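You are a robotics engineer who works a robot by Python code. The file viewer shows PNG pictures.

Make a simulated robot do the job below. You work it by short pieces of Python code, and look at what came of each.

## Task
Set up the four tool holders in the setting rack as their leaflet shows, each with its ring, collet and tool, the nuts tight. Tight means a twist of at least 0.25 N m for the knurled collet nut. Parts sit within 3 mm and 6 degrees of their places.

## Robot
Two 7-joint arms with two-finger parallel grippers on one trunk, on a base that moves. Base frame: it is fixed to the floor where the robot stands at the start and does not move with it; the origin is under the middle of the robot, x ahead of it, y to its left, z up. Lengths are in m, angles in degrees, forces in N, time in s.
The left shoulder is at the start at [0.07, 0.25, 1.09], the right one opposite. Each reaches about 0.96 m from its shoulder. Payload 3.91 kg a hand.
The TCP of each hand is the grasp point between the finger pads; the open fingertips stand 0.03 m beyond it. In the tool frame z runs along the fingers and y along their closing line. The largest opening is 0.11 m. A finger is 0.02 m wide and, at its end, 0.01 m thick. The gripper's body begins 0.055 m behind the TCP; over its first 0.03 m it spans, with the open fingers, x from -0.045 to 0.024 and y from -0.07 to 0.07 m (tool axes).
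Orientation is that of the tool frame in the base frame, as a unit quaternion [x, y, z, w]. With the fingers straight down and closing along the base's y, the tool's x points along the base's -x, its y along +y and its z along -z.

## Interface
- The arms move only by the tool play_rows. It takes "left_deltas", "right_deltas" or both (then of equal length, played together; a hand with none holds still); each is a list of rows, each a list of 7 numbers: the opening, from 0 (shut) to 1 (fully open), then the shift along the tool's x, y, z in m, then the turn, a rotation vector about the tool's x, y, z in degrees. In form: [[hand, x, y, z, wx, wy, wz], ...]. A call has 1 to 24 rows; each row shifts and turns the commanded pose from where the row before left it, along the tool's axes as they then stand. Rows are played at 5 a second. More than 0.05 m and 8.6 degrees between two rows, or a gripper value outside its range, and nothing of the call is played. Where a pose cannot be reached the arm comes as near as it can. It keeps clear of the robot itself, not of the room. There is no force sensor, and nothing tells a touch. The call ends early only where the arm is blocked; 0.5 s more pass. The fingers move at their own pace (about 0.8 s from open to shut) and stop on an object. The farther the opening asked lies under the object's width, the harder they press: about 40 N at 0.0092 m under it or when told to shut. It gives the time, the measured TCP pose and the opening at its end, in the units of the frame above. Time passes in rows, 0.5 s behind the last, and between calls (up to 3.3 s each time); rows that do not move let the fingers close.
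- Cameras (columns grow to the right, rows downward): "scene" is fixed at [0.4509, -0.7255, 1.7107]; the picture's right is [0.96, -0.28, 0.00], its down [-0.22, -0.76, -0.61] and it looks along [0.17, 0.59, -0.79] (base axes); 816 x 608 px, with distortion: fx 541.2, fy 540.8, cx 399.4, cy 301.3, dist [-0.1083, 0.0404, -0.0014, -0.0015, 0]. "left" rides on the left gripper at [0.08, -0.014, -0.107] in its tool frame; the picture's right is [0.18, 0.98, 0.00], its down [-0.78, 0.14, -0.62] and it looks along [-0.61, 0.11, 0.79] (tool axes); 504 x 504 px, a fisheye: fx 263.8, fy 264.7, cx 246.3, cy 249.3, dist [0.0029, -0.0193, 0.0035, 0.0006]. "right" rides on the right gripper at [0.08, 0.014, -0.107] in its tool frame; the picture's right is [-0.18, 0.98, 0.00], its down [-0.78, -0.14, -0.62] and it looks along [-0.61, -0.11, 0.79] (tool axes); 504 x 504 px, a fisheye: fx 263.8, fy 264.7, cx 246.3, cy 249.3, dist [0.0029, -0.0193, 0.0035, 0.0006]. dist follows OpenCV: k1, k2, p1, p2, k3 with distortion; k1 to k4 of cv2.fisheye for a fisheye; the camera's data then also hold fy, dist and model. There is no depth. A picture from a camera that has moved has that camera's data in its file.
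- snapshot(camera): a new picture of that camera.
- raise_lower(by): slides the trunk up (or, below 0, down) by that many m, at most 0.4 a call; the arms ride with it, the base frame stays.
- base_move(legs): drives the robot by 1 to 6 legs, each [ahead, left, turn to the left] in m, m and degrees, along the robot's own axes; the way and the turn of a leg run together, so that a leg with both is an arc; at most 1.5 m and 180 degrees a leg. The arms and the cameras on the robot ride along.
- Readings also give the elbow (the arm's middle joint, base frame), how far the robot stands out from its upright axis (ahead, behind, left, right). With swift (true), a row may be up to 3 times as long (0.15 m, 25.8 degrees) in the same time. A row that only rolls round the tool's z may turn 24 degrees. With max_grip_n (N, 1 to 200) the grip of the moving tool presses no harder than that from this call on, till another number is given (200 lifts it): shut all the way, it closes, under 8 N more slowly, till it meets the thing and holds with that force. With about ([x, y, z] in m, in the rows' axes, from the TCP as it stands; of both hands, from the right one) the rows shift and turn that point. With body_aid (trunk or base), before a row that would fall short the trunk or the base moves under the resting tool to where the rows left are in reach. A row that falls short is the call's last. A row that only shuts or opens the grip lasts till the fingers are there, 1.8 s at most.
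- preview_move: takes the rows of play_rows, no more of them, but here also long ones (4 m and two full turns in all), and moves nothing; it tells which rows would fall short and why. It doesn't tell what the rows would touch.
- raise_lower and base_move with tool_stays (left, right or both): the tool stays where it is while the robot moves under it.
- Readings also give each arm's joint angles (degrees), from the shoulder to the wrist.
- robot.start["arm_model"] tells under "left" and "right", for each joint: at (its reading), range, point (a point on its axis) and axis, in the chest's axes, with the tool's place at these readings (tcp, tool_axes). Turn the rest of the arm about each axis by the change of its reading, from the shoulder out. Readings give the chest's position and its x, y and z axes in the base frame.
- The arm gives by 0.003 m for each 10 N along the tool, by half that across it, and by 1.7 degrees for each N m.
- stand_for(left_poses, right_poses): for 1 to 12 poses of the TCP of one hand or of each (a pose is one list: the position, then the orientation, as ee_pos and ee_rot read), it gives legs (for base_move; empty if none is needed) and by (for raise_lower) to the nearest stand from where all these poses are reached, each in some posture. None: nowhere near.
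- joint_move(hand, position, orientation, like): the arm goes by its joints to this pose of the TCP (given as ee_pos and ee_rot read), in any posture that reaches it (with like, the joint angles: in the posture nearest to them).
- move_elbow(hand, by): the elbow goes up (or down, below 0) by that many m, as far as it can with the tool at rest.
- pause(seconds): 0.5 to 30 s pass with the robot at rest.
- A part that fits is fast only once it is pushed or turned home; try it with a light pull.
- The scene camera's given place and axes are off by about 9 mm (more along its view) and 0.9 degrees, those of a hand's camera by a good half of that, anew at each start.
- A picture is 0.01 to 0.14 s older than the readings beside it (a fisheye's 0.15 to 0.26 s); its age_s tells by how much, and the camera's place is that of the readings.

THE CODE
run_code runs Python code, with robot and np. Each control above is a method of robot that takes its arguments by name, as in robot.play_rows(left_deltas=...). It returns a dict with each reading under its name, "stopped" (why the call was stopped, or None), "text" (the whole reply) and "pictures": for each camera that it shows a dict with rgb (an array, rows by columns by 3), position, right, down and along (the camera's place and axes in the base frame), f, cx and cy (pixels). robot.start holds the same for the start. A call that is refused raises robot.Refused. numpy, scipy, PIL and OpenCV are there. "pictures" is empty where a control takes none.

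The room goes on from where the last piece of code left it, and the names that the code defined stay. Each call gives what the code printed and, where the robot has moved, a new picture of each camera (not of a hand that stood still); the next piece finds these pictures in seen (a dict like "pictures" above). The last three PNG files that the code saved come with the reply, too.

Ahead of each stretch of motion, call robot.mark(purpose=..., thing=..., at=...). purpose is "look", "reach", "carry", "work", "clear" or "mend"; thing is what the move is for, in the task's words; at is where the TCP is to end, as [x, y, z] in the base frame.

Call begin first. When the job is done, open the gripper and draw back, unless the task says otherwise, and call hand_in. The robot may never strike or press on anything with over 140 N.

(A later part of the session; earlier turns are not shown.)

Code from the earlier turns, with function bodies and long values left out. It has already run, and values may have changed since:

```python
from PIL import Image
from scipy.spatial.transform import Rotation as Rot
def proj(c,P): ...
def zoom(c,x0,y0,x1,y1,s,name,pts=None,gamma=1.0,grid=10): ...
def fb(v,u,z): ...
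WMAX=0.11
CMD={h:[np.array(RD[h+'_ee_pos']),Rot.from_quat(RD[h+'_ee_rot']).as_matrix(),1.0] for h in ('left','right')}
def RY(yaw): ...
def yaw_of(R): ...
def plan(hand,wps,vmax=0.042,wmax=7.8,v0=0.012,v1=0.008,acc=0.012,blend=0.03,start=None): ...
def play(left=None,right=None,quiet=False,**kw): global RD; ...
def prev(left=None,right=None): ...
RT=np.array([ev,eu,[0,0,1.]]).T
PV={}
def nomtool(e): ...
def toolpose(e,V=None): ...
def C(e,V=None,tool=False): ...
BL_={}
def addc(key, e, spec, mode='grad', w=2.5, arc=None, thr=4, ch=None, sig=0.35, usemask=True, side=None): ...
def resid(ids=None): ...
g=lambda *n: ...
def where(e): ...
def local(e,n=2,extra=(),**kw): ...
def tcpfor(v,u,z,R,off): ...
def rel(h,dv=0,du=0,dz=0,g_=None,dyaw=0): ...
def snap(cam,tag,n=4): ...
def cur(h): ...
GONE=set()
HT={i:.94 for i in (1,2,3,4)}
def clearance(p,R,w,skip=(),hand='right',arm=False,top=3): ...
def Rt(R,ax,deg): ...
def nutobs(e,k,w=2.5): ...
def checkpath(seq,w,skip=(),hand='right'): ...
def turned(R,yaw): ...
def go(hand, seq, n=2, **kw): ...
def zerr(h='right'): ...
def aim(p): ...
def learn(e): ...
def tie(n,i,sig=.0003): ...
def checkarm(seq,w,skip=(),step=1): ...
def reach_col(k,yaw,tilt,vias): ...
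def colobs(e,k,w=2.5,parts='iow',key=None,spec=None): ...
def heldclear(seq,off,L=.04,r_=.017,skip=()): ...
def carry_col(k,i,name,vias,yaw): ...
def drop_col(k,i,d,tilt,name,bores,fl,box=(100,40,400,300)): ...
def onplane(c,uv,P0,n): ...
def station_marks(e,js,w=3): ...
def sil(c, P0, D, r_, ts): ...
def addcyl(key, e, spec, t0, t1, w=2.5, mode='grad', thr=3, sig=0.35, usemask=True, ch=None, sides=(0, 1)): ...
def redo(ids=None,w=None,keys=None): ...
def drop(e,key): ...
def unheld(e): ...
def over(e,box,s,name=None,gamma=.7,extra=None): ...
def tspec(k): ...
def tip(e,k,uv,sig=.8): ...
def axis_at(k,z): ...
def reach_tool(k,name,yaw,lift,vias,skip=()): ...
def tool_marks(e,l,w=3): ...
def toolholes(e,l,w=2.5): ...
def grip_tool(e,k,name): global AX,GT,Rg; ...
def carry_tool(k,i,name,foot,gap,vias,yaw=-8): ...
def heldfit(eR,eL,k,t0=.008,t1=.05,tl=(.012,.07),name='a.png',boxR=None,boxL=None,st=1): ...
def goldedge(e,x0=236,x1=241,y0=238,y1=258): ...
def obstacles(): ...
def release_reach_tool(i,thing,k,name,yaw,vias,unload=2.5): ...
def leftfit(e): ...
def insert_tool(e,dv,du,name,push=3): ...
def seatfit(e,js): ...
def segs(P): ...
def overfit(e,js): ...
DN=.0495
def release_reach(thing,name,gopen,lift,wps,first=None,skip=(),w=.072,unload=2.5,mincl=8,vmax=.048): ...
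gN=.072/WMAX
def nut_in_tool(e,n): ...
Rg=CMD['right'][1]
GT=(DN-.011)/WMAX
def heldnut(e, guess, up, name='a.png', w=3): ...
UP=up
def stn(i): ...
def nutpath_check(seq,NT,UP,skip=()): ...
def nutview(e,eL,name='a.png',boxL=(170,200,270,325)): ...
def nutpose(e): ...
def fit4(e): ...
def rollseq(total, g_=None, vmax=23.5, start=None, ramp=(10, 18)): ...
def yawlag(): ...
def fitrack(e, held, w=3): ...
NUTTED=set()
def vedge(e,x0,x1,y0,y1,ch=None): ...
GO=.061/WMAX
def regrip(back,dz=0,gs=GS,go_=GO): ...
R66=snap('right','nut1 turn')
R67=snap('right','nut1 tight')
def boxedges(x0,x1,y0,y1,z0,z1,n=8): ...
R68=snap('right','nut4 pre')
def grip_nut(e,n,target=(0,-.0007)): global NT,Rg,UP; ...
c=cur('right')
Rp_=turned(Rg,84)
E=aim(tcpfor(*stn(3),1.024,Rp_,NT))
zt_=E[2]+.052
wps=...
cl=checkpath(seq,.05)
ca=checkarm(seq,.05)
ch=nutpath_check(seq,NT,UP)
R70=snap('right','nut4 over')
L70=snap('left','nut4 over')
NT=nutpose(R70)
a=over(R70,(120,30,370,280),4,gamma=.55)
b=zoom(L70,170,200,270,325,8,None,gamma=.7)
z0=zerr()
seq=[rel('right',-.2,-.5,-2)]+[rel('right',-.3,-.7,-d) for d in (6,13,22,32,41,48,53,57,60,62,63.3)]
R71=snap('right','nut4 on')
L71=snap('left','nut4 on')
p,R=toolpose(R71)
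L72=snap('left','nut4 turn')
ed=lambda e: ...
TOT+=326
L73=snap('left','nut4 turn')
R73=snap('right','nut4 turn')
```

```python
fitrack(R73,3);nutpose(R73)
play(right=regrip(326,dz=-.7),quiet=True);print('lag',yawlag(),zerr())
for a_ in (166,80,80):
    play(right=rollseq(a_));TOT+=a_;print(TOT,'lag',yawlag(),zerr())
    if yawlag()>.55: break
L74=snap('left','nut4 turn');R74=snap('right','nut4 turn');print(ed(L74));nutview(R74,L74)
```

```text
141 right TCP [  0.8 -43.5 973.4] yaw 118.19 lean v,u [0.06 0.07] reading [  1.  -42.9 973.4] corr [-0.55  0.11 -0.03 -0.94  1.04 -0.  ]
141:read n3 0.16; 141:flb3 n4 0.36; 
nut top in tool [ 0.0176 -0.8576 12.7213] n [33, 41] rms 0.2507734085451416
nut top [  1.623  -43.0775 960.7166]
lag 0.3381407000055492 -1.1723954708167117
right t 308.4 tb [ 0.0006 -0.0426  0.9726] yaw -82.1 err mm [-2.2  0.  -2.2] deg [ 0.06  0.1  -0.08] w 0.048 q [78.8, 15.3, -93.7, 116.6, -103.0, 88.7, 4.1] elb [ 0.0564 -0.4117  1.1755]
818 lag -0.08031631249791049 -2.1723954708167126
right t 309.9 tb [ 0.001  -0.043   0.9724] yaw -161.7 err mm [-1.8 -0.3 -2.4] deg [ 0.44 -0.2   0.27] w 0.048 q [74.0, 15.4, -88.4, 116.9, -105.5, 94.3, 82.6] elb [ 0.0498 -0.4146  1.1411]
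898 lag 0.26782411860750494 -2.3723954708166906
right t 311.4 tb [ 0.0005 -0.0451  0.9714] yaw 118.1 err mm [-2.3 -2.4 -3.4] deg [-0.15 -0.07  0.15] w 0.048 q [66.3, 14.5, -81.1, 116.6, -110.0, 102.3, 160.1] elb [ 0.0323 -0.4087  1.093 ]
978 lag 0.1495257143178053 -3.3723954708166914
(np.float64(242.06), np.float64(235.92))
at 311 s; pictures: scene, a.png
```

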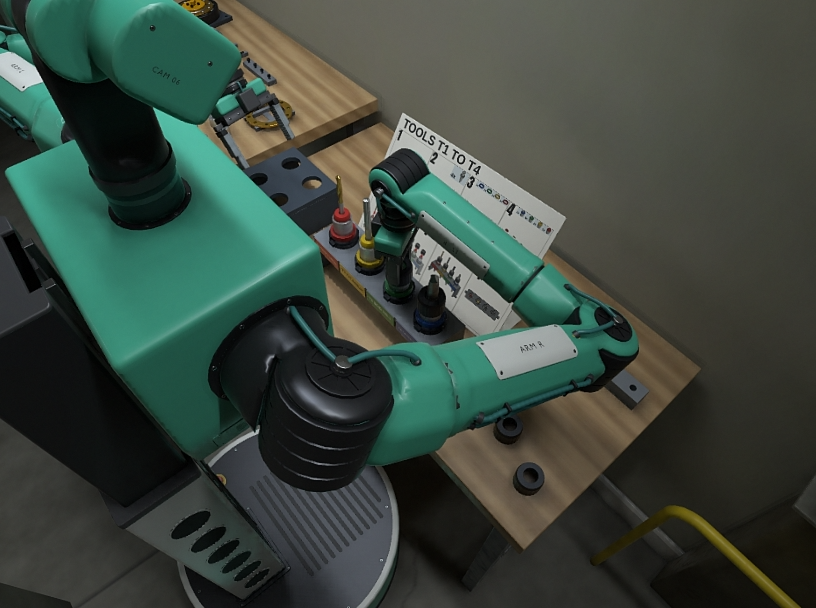

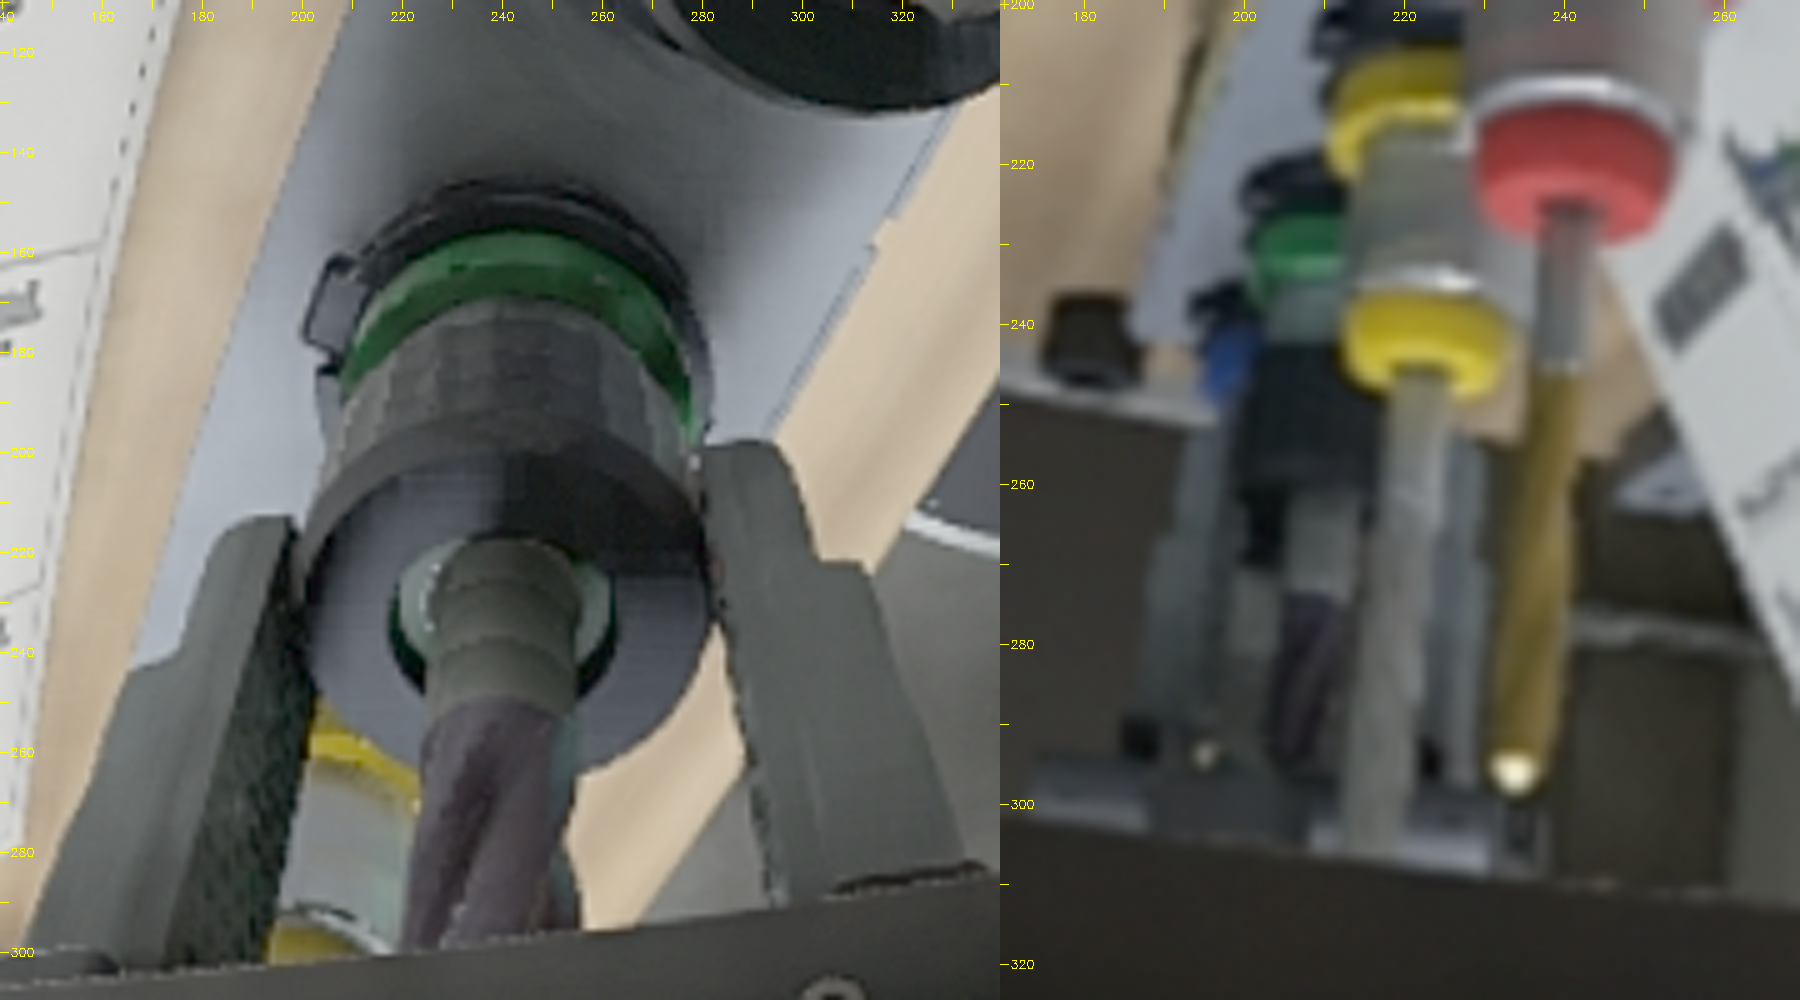

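```python
play(right=regrip(326,dz=0),quiet=True);print('lag',yawlag(),zerr())
for a_ in (100,50,50,50,50):
    play(right=rollseq(a_,ramp=(10,18) if a_>60 else (13,)));TOT+=a_;print(TOT,'lag',yawlag(),zerr())
    if yawlag()>.5: break
L75=snap('left','nut4 turn');R75=snap('right','nut4 turn');print(ed(L75));nutview(R75,L75)
```

```text
lag 0.49848314926504733 -2.0723954708167236
right t 317.9 tb [ 0.0001 -0.0424  0.9737] yaw -15.9 err mm [-2.7  0.3 -1.1] deg [-0.01  0.11  0.09] w 0.0489 q [84.1, 14.7, -98.2, 116.6, -99.5, 83.8, -61.1] elb [ 0.0621 -0.4095  1.2089]
1078 lag 0.08857727657718206 -1.0723954708167227
right t 319.0 tb [ 0.0023 -0.0428  0.9731] yaw -65.3 err mm [-0.5 -0.1 -1.7] deg [ 0.21 -0.09  0.7 ] w 0.0492 q [81.2, 15.0, -95.4, 116.6, -101.5, 86.8, -12.1] elb [ 0.0579 -0.4109  1.1887]
1128 lag 0.701248164025803 -1.6723954708167676
(np.float64(241.89), np.float64(235.92))
at 319 s; pictures: scene, right, a.png
```

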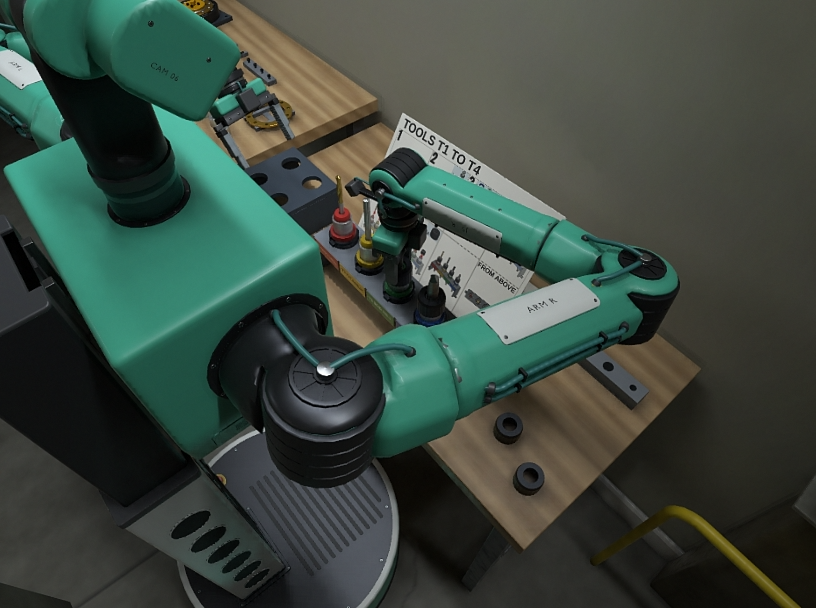

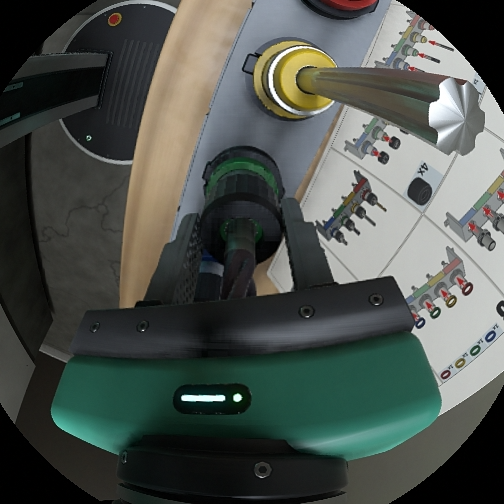

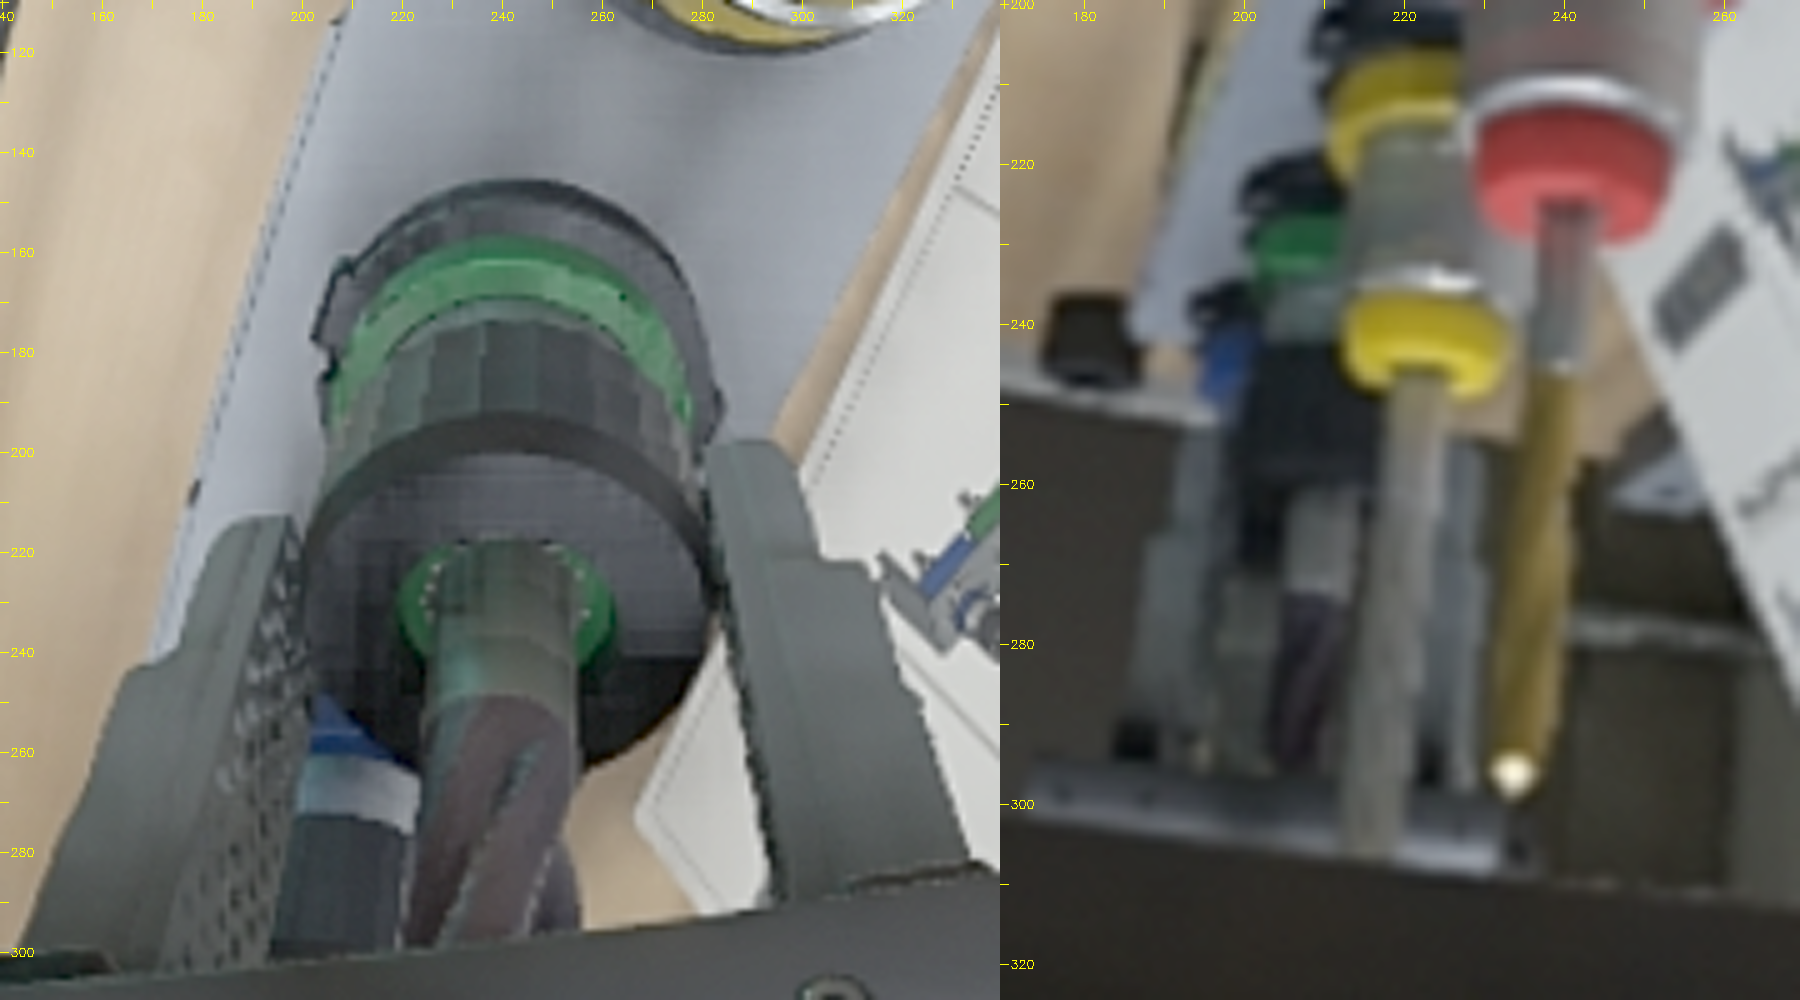

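```python
p,R,_=CMD['right']
seq=[(p,R,GT),(p,R,GT)]+[(p,Rt(R,'z',a),GT) for a in (3,8,13,16,17)]
go('right',seq,n=2);TOT+=17;print('lag',yawlag(),zerr())
R76=snap('right','nut4 tight');L76=snap('left','nut4 tight')
a=zoom(R75,180,130,305,255,8,None,gamma=.55);b=zoom(R76,180,130,305,255,8,None,gamma=.55);Image.fromarray(np.hstack([a,b])).save('a.png')
fitrack(R76,3);nutpose(R76)
```

```text
right t 320.9 tb [ 0.0024 -0.0429  0.9731] yaw -81.8 err mm [-0.4 -0.2 -1.7] deg [ 0.45 -0.13  1.18] w 0.0491 q [80.0, 15.3, -94.3, 116.7, -102.2, 87.7, 4.1] elb [ 0.0573 -0.4124  1.1797]
lag 1.1755564935463276 -1.6723954708167676
146 right TCP [  1.7 -42.8 973.1] yaw -81.56 lean v,u [0.27 0.19] reading [  2.4 -42.9 973.1] corr [-0.11 -0.96  0.2  -4.85 -2.66  4.52]
146:read n3 0.23; 146:scYw n25 0.34; 146:ro2 n16 0.09; 146:flb3 n17 0.31; 
nut top in tool [-0.7713 -0.7225 13.9922] n [24, 48] rms 0.25391144894278744
nut top [  1.1706 -43.6396 959.0719]
at 321 s; pictures: scene, right, a.png
```

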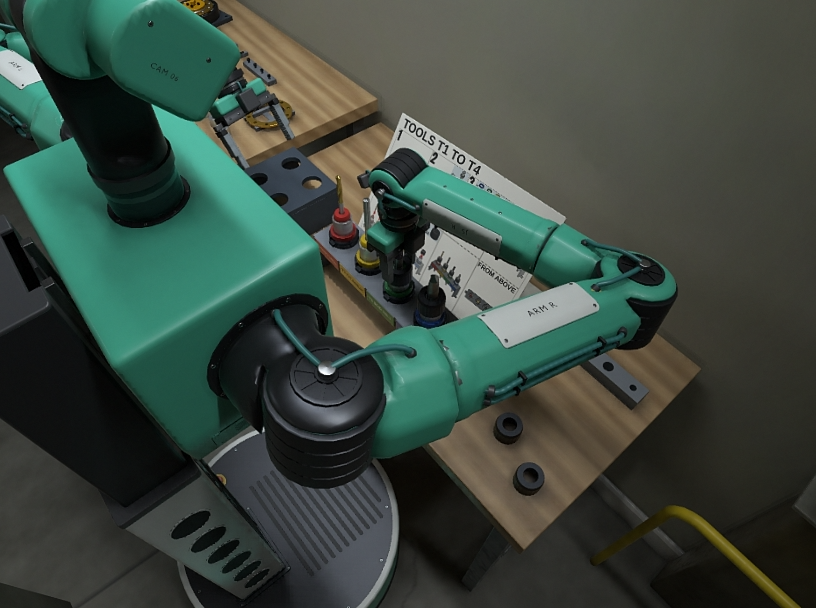

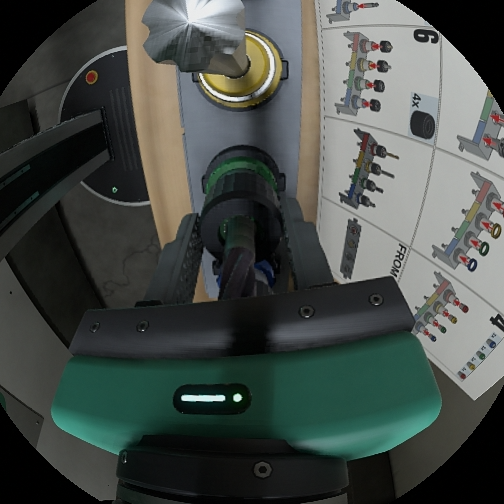

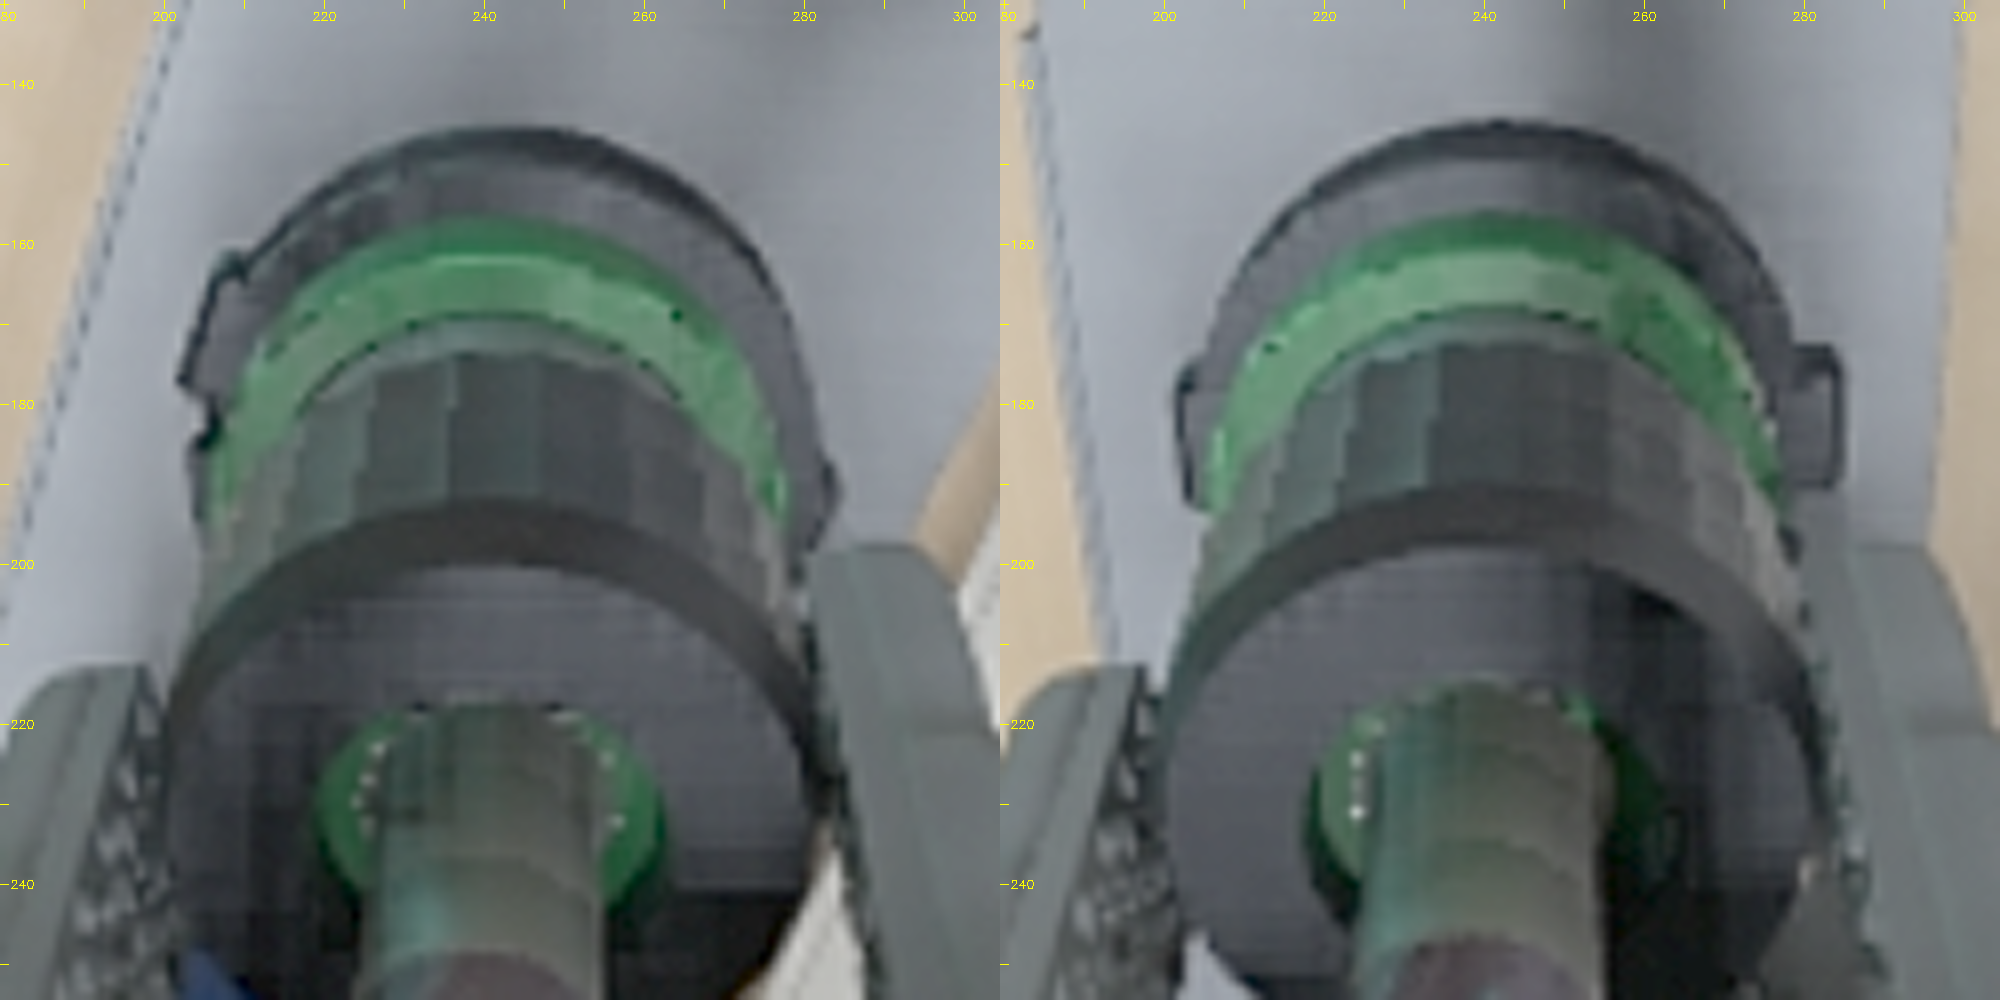

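```python
from scipy.ndimage import map_coordinates
def knurl(e,x,up,h=(.012,.026),r_=.0247):
    c=C(e,tool=True);a_=np.cross([0,1.,0],up);a_/=np.linalg.norm(a_);a_*=np.sign(a_[0]);b_=np.cross(up,a_);an=np.radians(np.arange(-50,50,.5));I=0
    for hh in np.linspace(*h,12):
        uv=proj(c,x-up*hh+r_*(np.outer(np.cos(an),a_)+np.outer(np.sin(an),b_)));I=I+np.stack([map_coordinates(e['rgb'][...,k].astype(float),uv[:,::-1].T,order=1) for k in range(3)],1)
    d=np.abs(np.diff(I,axis=0)).sum(1);am=np.degrees((an[1:]+an[:-1])/2);out=[]
    for n in (20,22,24,26,28): z=(d*np.exp(1j*np.radians(am)*n)).sum()/d.sum();out.append((n,round(abs(z),2),round(np.degrees(np.angle(z))/n,1)))
    return out
def yawfit(e,held):
    # wide search over yaw for a picture taken while the hand still turned
    best=[]
    for dy in np.arange(-2,10,1.5):
        for i in range(6): PV[f"e{e['id']}_{i}"]=0
        PV[f"e{e['id']}_5"]=np.radians(dy);j=held-1;k='RYGB'[j-1]
        n=addc(f'ro{j}',e,(f'hole{j}_v',f'hole{j}_u','zh','rro'),mode='-',w=2,side=('near',120),thr=25);r=BL_[(e['id'],f'ro{j}')][1](PV)*BL_[(e['id'],f'ro{j}')][1].sg if n else np.array([9])
        best.append((round(dy,1),n,round(float(np.sqrt(np.mean(r**2))),2)))
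    drop(e,f'ro{j}')
    for i in range(6): PV[f"e{e['id']}_{i}"]=0
    return best
for e,h in ((R66,4),(R67,4),(R75,3),(R76,3)):
    x=heldnut(e,np.array([0,-.0007,.01 if h==4 else .0135]),UP,None);print(e['id'],knurl(e,x,UP),round(yaw_of(nomtool(e)[1]),1))
    if e in (R66,R75) if False else e is R66 or e is R75: print(yawfit(e,h))
```

```text
nut top in tool [-0.1158 -0.7872 10.112 ] n [18, 48] rms 0.248027701624662
127 [(20, np.float64(0.21), np.float64(-7.5)), (22, np.float64(0.42), np.float64(-4.9)), (24, np.float64(0.49), np.float64(-4.1)), (26, np.float64(0.25), np.float64(-3.3)), (28, np.float64(0.17), np.float64(-0.2))] -79.2
[(np.float64(-2.0), np.int64(9), 0.92), (np.float64(-0.5), np.int64(10), 0.81), (np.float64(1.0), np.int64(27), 0.54), (np.float64(2.5), np.int64(10), 1.1), (np.float64(4.0), np.int64(5), 1.05), (np.float64(5.5), 0, 9.0), (np.float64(7.0), 0, 9.0), (np.float64(8.5), 0, 9.0)]
nut top in tool [-0.031  -0.7261  9.9196] n [27, 51] rms 0.24651623829453853
129 [(20, np.float64(0.25), np.float64(-7.0)), (22, np.float64(0.47), np.float64(-4.5)), (24, np.float64(0.48), np.float64(-3.7)), (26, np.float64(0.21), np.float64(-2.7)), (28, np.float64(0.15), np.float64(0.1))] -90.7
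nut top in tool [-2.0056 -0.7485 13.9389] n [15, 41] rms 0.3401189144991501
145 [(20, np.float64(0.14), np.float64(-5.3)), (22, np.float64(0.41), np.float64(-3.3)), (24, np.float64(0.47), np.float64(-3.1)), (26, np.float64(0.2), np.float64(-2.5)), (28, np.float64(0.16), np.float64(0.6))] -65.3
[(np.float64(-2.0), np.int64(5), 1.05), (np.float64(-0.5), np.int64(9), 1.22), (np.float64(1.0), np.int64(10), 1.12), (np.float64(2.5), np.int64(19), 0.89), (np.float64(4.0), np.int64(11), 1.24), (np.float64(5.5), np.int64(18), 1.07), (np.float64(7.0), np.int64(31), 0.38), (np.float64(8.5), np.int64(12), 0.99)]
nut top in tool [-0.7666 -0.7281 14.0089] n [25, 49] rms 0.2744837550972706
146 [(20, np.float64(0.11), np.float64(-3.9)), (22, np.float64(0.4), np.float64(-0.7)), (24, np.float64(0.49), np.float64(-1.0)), (26, np.float64(0.18), np.float64(-0.7)), (28, np.float64(0.22), np.float64(2.8))] -81.8
at 321 s; pictures: none, as the robot has not moved
```

```python
NUTTED.add(3);HT[3]=.96
def tpose(vu,ztop,psi,th=30,gz=.020,d=.012,gx=0):
    R=Rt(RY(psi),'y',th);up=R.T@np.array([0,0,1.]);nt=np.array([gx,-.0007,gz])+d*up
    return fb(vu[0],vu[1],ztop)-R@nt,R,nt,up
for th,gz in ((26,.022),(30,.020),(35,.02)):
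    print('tilt',th)
    for psi in (-60,-50,-45,-40,-35,-30,0,30,35,40,45,50):
        p,R,nt,up=tpose(stn(2),.9592,psi,th,gz);print('  ',psi,clearance(p,R,.061,skip=('holder2','tool2'),top=2,arm=True))
    print('  own',clearance(p,R,.061,skip=[n for n in obstacles() if n!='tool2']))
```

```text
tilt 26
   -60 ([(0, 'body', 'tool3'), (26, 'finger', 'tool3')], [70.0, 14.0, -87.0, 107.0, -96.0, 71.0, -30.0], np.float64(0.0))
   -50 ([(0, 'body', 'tool3'), (19, 'finger', 'tool3')], [70.0, 13.0, -86.0, 104.0, -92.0, 75.0, -42.0], np.float64(0.0))
   -45 ([(0, 'body', 'tool3'), (18, 'finger', 'tool3')], [70.0, 12.0, -85.0, 102.0, -90.0, 77.0, -48.0], np.float64(0.0))
   -40 ([(1, 'body', 'tool3'), (18, 'finger', 'holder3')], [70.0, 11.0, -85.0, 101.0, -89.0, 79.0, -53.0], np.float64(0.0))
   -35 ([(5, 'body', 'tool3'), (16, 'finger', 'holder3')], [69.0, 10.0, -84.0, 99.0, -88.0, 81.0, -58.0], np.float64(0.0))
   -30 ([(10, 'body', 'tool3'), (15, 'finger', 'holder3')], [69.0, 9.0, -84.0, 98.0, -87.0, 83.0, -63.0], np.float64(0.0))
   0 ([(18, 'finger', 'holder1'), (19, 'finger', 'holder3')], [70.0, 2.0, -85.0, 89.0, -84.0, 96.0, -92.0], np.float64(0.0))
   30 ([(9, 'body', 'tool1'), (15, 'finger', 'holder1')], [73.0, -4.0, -88.0, 84.0, -84.0, 105.0, -119.0], np.float64(0.0))
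   35 ([(5, 'body', 'tool1'), (18, 'finger', 'holder1')], [74.0, -5.0, -89.0, 84.0, -85.0, 106.0, -123.0], np.float64(0.0))
   40 ([(0, 'body', 'tool1'), (19, 'finger', 'tool1')], [74.0, -6.0, -90.0, 83.0, -85.0, 106.0, -127.0], np.float64(0.0))
   45 ([(0, 'body', 'tool1'), (20, 'finger', 'tool1')], [75.0, -7.0, -91.0, 83.0, -86.0, 107.0, -132.0], np.float64(0.0))
   50 ([(0, 'body', 'tool1'), (22, 'finger', 'tool1')], [76.0, -8.0, -92.0, 83.0, -86.0, 108.0, -136.0], np.float64(0.0))
  own [(7, 'body', 'tool2'), (24, 'finger', 'tool2'), (28, 'cam', 'tool2')]
tilt 30
   -60 ([(0, 'body', 'tool3'), (23, 'finger', 'tool3')], [68.0, 16.0, -85.0, 107.0, -95.0, 69.0, -33.0], np.float64(0.0))
   -50 ([(0, 'body', 'tool3'), (16, 'finger', 'tool3')], [68.0, 14.0, -84.0, 103.0, -90.0, 73.0, -45.0], np.float64(0.0))
   -45 ([(0, 'body', 'tool3'), (15, 'finger', 'tool3')], [67.0, 13.0, -83.0, 101.0, -89.0, 76.0, -50.0], np.float64(0.0))
   -40 ([(1, 'body', 'tool3'), (16, 'finger', 'tool3')], [67.0, 12.0, -83.0, 100.0, -87.0, 78.0, -56.0], np.float64(0.0))
   -35 ([(5, 'body', 'tool3'), (15, 'finger', 'holder3')], [67.0, 11.0, -82.0, 98.0, -86.0, 81.0, -61.0], np.float64(0.0))
   -30 ([(10, 'body', 'tool3'), (14, 'finger', 'holder3')], [67.0, 9.0, -82.0, 96.0, -85.0, 83.0, -66.0], np.float64(0.0))
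   0 ([(17, 'finger', 'holder1'), (18, 'finger', 'holder3')], [69.0, 2.0, -83.0, 87.0, -82.0, 97.0, -94.0], np.float64(0.0))
   30 ([(9, 'body', 'tool1'), (14, 'finger', 'holder1')], [72.0, -5.0, -87.0, 81.0, -83.0, 108.0, -120.0], np.float64(0.0))
   35 ([(5, 'body', 'tool1'), (16, 'finger', 'holder1')], [72.0, -6.0, -88.0, 81.0, -83.0, 109.0, -124.0], np.float64(0.0))
   40 ([(0, 'body', 'tool1'), (17, 'finger', 'tool1')], [73.0, -7.0, -89.0, 80.0, -84.0, 110.0, -128.0], np.float64(0.0))
   45 ([(0, 'body', 'tool1'), (17, 'finger', 'tool1')], [74.0, -8.0, -90.0, 80.0, -85.0, 110.0, -133.0], np.float64(0.0))
   50 ([(0, 'body', 'tool1'), (19, 'finger', 'tool1')], [74.0, -9.0, -91.0, 80.0, -85.0, 111.0, -137.0], np.float64(0.0))
  own [(11, 'body', 'tool2'), (24, 'finger', 'tool2'), (26, 'cam', 'tool2')]
tilt 35
   -60 ([(0, 'body', 'tool3'), (18, 'finger', 'tool3')], [65.0, 17.0, -83.0, 106.0, -93.0, 66.0, -36.0], np.float64(0.0))
   -50 ([(0, 'body', 'tool3'), (12, 'finger', 'tool3')], [65.0, 15.0, -82.0, 103.0, -88.0, 72.0, -48.0], np.float64(0.0))
   -45 ([(0, 'body', 'tool3'), (12, 'finger', 'tool3')], [65.0, 14.0, -81.0, 100.0, -86.0, 75.0, -54.0], np.float64(0.0))
   -40 ([(1, 'body', 'tool3'), (14, 'finger', 'holder3')], [64.0, 13.0, -80.0, 98.0, -85.0, 78.0, -59.0], np.float64(0.0))
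   -35 ([(5, 'body', 'tool3'), (13, 'finger', 'holder3')], [64.0, 11.0, -80.0, 96.0, -83.0, 81.0, -64.0], np.float64(0.0))
   -30 ([(10, 'body', 'tool3'), (13, 'finger', 'holder3')], [65.0, 10.0, -80.0, 94.0, -82.0, 84.0, -69.0], np.float64(0.0))
   0 ([(17, 'finger', 'holder1'), (19, 'finger', 'holder3')], [67.0, 1.0, -81.0, 84.0, -79.0, 100.0, -95.0], np.float64(0.0))
   30 ([(9, 'body', 'tool1'), (13, 'finger', 'holder1')], [70.0, -7.0, -86.0, 77.0, -81.0, 112.0, -121.0], np.float64(0.0))
   35 ([(5, 'body', 'tool1'), (14, 'finger', 'holder1')], [71.0, -8.0, -87.0, 76.0, -82.0, 113.0, -125.0], np.float64(0.0))
   40 ([(0, 'body', 'tool1'), (15, 'finger', 'tool1')], [71.0, -9.0, -88.0, 76.0, -83.0, 114.0, -129.0], np.float64(0.0))
   45 ([(0, 'body', 'tool1'), (13, 'finger', 'tool1')], [72.0, -10.0, -90.0, 76.0, -83.0, 115.0, -134.0], np.float64(0.0))
   50 ([(0, 'body', 'tool1'), (14, 'finger', 'tool1')], [74.0, -11.0, -91.0, 76.0, -83.0, 115.0, -138.0], np.float64(0.0))
  own [(18, 'body', 'tool2'), (24, 'finger', 'tool2'), (26, 'cam', 'tool2')]
at 321 s; pictures: none, as the robot has not moved
```

```python
c=C(R76,tool=True)
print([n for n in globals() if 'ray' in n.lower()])
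def rayt(c,uv):
    from scipy.optimize import least_squares
    s=least_squares(lambda a:proj(c,(c['position']+c['R']@np.array([np.sin(a[0]),np.sin(a[1])*np.cos(a[0]),np.cos(a[1])*np.cos(a[0])])*.1)[None])[0]-uv,[0,0]);a=s.x
    return c['R']@np.array([np.sin(a[0]),np.sin(a[1])*np.cos(a[0]),np.cos(a[1])*np.cos(a[0])])
for nm,uv in dict(railL=(86,310),railR=(392,276),railL2=(69,349),railR2=(414,321),grL=(68,358),grR=(413,334),grL2=(51,410),grR2=(441,403)).items():
    d=rayt(c,np.array(uv,float));P=c['position'];print(nm,'z=-55',np.round((P+d*(-.055-P[2])/d[2])*1000,1),'x=24',np.round((P+d*(.024-P[0])/d[0])*1000,1),'x=20',np.round((P+d*(.02-P[0])/d[0])*1000,1))
S76=snap('scene','check');cs=C(S76);p,R=toolpose(R76)
B=np.vstack([boxedges(-.045,-.024,-.045,.045,-.115,-.07),boxedges(-.024,.024,-.062,.062,-.115,-.055)])
a=zoom(S76,350,170,450,290,8,None,gamma=.6);b=zoom(S76,350,170,450,290,8,None,pts=proj(cs,p+B@R.T),gamma=.6)
Image.fromarray(np.hstack([a,b])).save('a.png')
```

```text
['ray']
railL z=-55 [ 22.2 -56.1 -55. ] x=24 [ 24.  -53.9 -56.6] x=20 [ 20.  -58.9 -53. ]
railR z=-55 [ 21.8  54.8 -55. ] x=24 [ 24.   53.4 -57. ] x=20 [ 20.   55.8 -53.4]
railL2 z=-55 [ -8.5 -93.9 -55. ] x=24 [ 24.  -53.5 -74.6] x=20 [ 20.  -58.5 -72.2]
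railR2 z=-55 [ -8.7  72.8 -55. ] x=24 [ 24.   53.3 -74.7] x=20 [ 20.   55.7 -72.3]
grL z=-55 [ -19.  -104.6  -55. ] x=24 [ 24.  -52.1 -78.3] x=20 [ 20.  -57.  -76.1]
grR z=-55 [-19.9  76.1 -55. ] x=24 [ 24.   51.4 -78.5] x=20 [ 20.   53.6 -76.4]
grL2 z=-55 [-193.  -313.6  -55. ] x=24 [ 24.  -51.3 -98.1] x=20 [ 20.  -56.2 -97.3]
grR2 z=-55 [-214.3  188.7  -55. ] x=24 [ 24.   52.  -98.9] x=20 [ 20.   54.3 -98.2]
at 321 s; pictures: a.png
```

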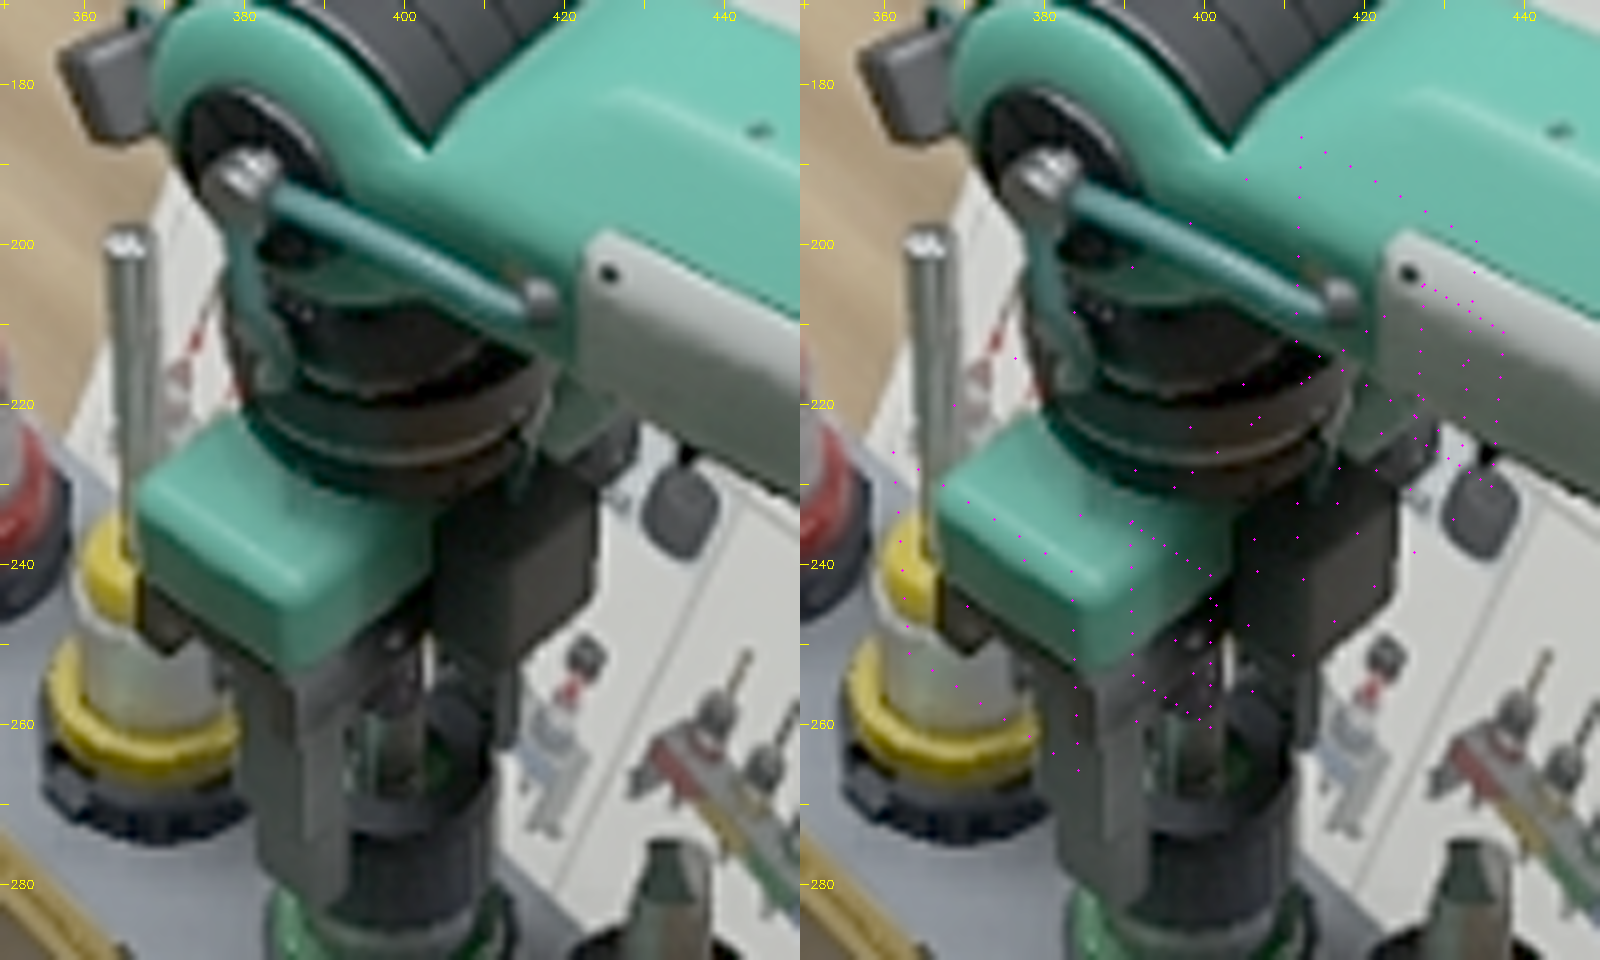

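```python
pG,RG,ntT,upT=tpose(g('nut2_v','nut2_u'),PV['znut'],-15);G=aim(pG);print(ntT,upT,clearance(pG,RG,.072,skip=('nut2',),arm=True))
p,R,_=CMD['right']
first=[(p,R,GO+.02),(p,R,GO+.04),(p+[0,0,.002],R,GO+.04)]
Rm_=Rt(RY(-50),'y',10)
first_,seq,cl,ca=release_reach('collet nut','nut',GO+.04,1.082,[(fb(.0,-.2,1.075),Rm_,gN,.08),(G+[0,0,.11],RG,gN,.06),(G,RG,gN)],first=first,skip=('nut2','holder3'))
assert cl[0]>=10 and ca[0][0]>15
c=cur('right');robot.mark(purpose='clear',thing='collet nut',at=list(fb(c[0],c[1],1.082)));play(right=first,quiet=True)
robot.mark(purpose='reach',thing='collet nut',at=list(G));go('right',seq)
L77=snap('left','nut on 3');R77=snap('right','nut2 pre')
nutobs(R77,'nut2',3);nutobs(R77,'nut3',3);local(R77,w=1.5);where(R77);resid([R77['id']])
a=over(R77,(60,110,340,350),4,gamma=.55);b=zoom(L77,170,200,270,320,8,None,gamma=.7)
Image.fromarray(np.hstack([a,b])).save('a.png');print(ed(L77));print(nut_in_tool(R77,'nut2'))
```

```text
[ 0.006  -0.0007  0.0096] [ 0.5    0.    -0.866] ([(21, 'finger', 'nut3'), (68, 'body', 'nut3'), (117, 'body', 'rack')], [62.0, 56.0, -96.0, 104.0, -85.0, 80.0, -119.0], np.float64(0.0))
17 [21, 23, 23, 37, 42, 40, 33, 31, 46, 66, 88, 103, 92, 51, 30, 26, 23] (21, 'body', 'tool3') ((98, 'tool2', 0), [58.0, 56.0, -90.0, 104.0, -87.0, 82.0, -119.0], array([-0.1231, -0.6454,  1.1241]))
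right 20 every row is in reach
right t 326.6 tb [ 0.0059 -0.3609  0.818 ] yaw -14.7 err mm [ 0.2 -2.5 -1. ] deg [ 0.03 -0.25  0.26] w 0.0716 q [57.6, 56.2, -89.7, 104.5, -87.6, 82.4, -119.1] elb [-0.1287 -0.6479  1.1196]
150 right TCP [   5.9 -360.6  816.7] yaw -14.84 lean v,u [-27.5    7.31] reading [   5.9 -360.9  818. ] corr [-0.85  0.01 -1.19  2.61 -0.68 -3.08]
150:read n3 0.44; 150:nut2o n19 0.48; 150:nut2i n48 0.39; 150:nut3o n21 0.10; 150:nut3i n44 0.30; 
(np.float64(241.33), np.float64(235.92))
(array([ 0.0082, -0.0007,  0.0089]), array([ 0.4967,  0.0003, -0.8679]))
at 327 s; pictures: scene, right, a.png
```

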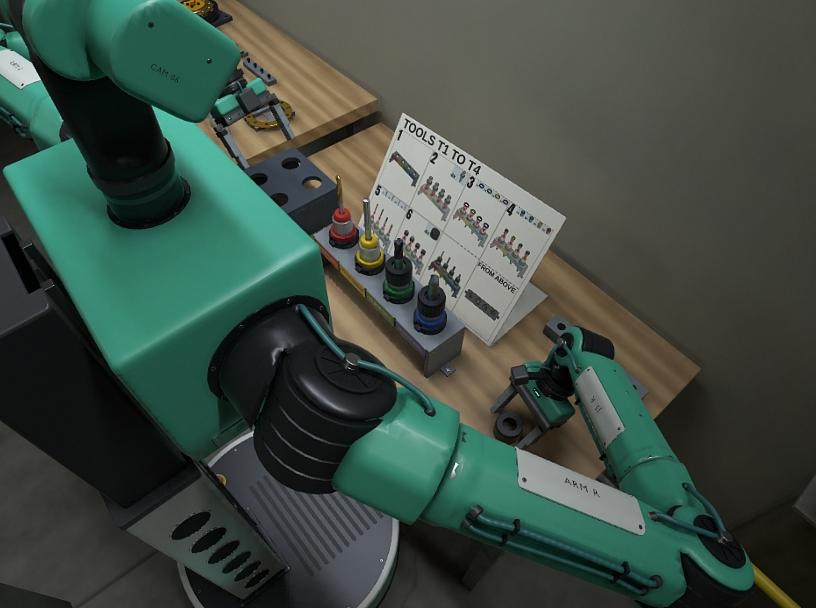

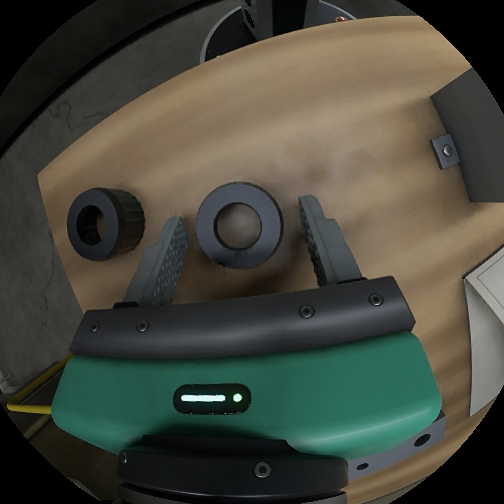

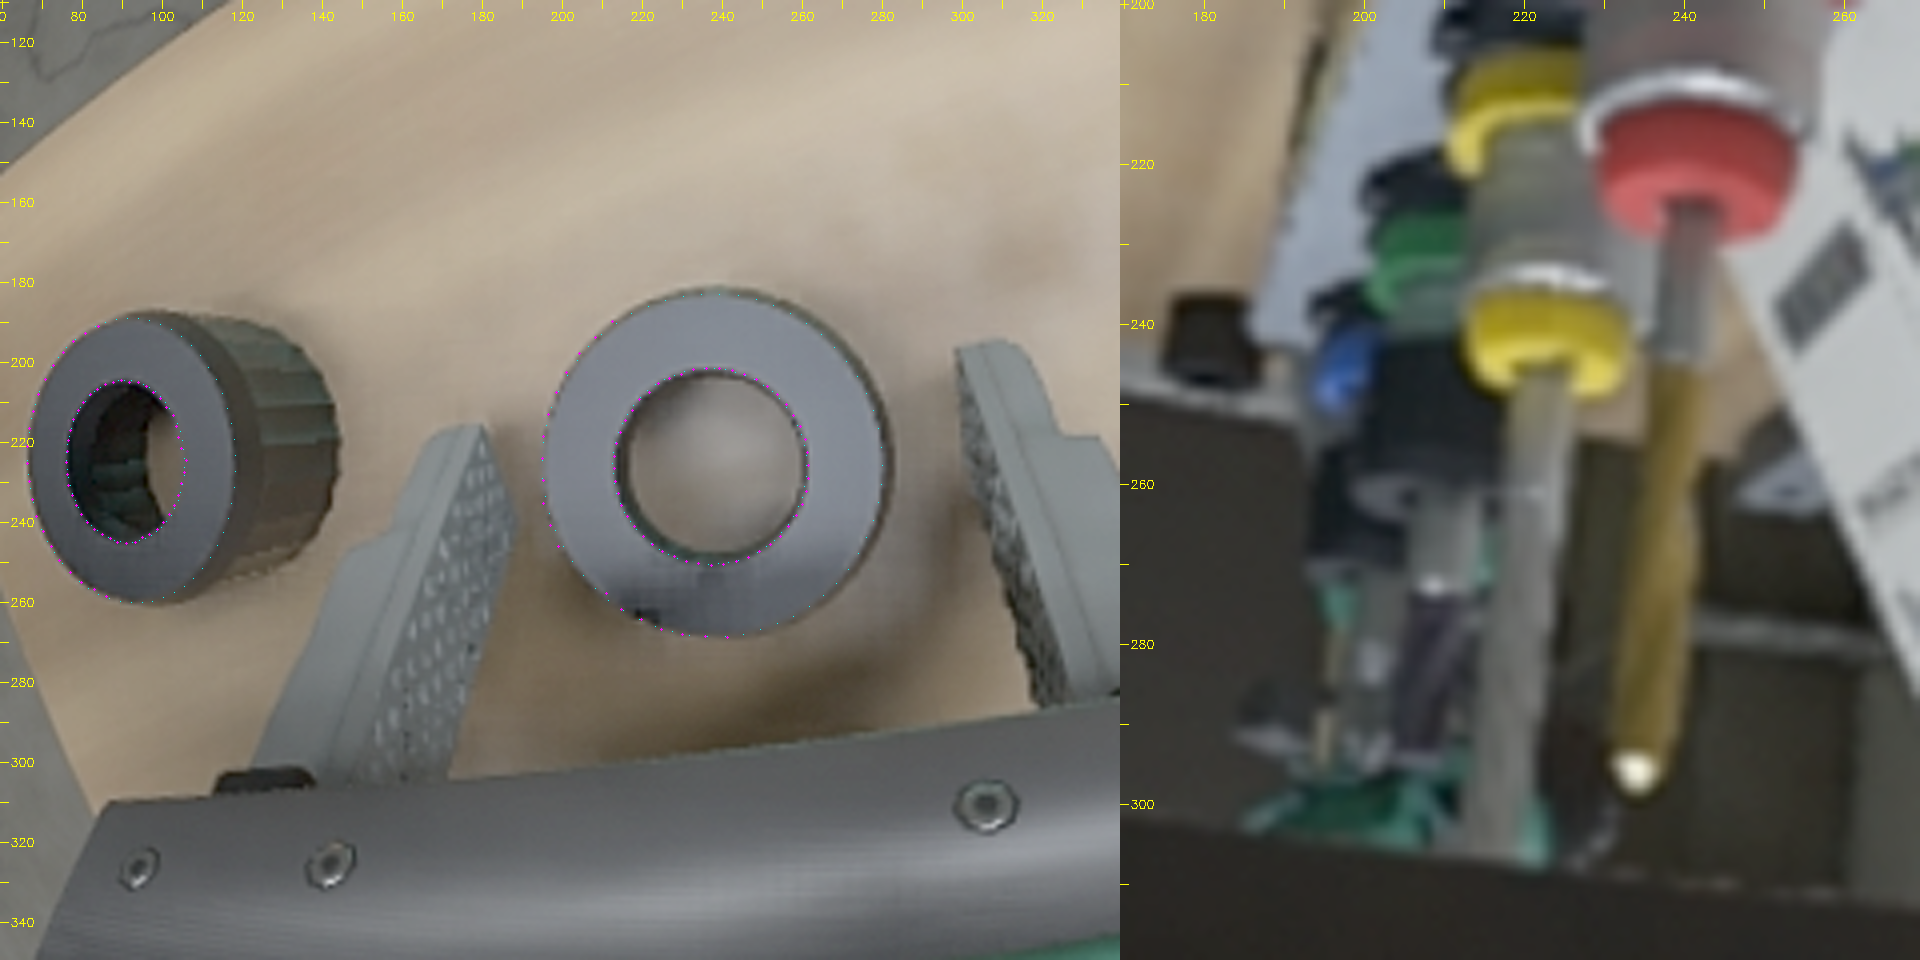

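```python
def grip_nut_t(e,n):
    global Rg,NT,UP
    learn(e);o,up=nut_in_tool(e,n);Rm=toolpose(e)[1];dP=Rm@(o-ntT);P=CMD['right'][0]+dP;Rg=CMD['right'][1];print('shift',RT.T@dP*1000)
    robot.mark(purpose='reach',thing='collet nut',at=list(toolpose(e)[0]+dP))
    r=play(right=[(P-dP*.3,Rg,gN-.04),(P,Rg,gN-.1),(P,Rg,DN/WMAX+.02),(P,Rg,GT),(P,Rg,GT),(P,Rg,GT)]);assert abs(r['right_gripper_width']-DN)<.003
    e2=snap('right',n+' gripped');NT=heldnut(e2,ntT.copy(),up,'b.png');UP=up;GONE.add(n);return e2
R78=grip_nut_t(R77,'nut2')
def yawto(R,psi0,psi): return Rot.from_euler('z',psi-psi0,degrees=True).as_matrix()@R
c=cur('right');Rp_=yawto(Rg,-15,33)
E=aim(tcpfor(*stn(2),1.058,Rp_,NT));zt_=E[2]+.05
wps=[(fb(c[0],c[1],c[2]+.13),Rg,GT,.06),(fb(.01,-.23,zt_-.02),yawto(Rg,-15,5),GT,.1),(np.r_[E[:2],zt_],Rp_,GT,.02),(E,Rp_,GT)]
seq=plan('right',wps,vmax=.049,wmax=8.3,v0=.006,v1=.004,acc=.012)
cl=checkpath(seq,.05);ca=checkarm(seq,.05);ch=nutpath_check(seq,NT,UP);print(len(seq),cl,ca,ch);prev(right=seq)
```

```text
bias [ 0.2 -2.2 -2.3]
shift [-1.5369  0.3994  1.6681]
right t 328.0 tb [ 0.0035 -0.3615  0.82  ] yaw -14.7 err mm [-0.7 -3.5 -0.6] deg [-0.28 -0.05  0.46] w 0.0495 q [57.7, 56.5, -89.7, 104.9, -87.6, 82.6, -118.8] elb [-0.1258 -0.6498  1.1212]
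nut top in tool [ 5.5752 -0.6213 10.2122] n [60, 53] rms 0.27439749545995845
17 (19, 'finger', 'tool2', 15) ((138, 'tool2', 16), [83.0, -6.0, -86.0, 82.0, -71.0, 110.0, -119.0], array([ 0.0627, -0.2622,  1.208 ])) [(48, 'nut3'), (48, 'nut3'), (58, 'nut3'), (92, 'nut3'), (134, 'rack'), (125, 'holder4'), (102, 'holder4'), (73, 'tool4'), (47, 'tool4'), (48, 'tool4'), (51, 'tool3'), (47, 'tool3'), (31, 'tool2'), (22, 'tool2'), (11, 'tool2'), (11, 'tool2'), (11, 'tool2')]
right 17 every row is in reach
at 328 s; pictures: scene, right, b.png
```

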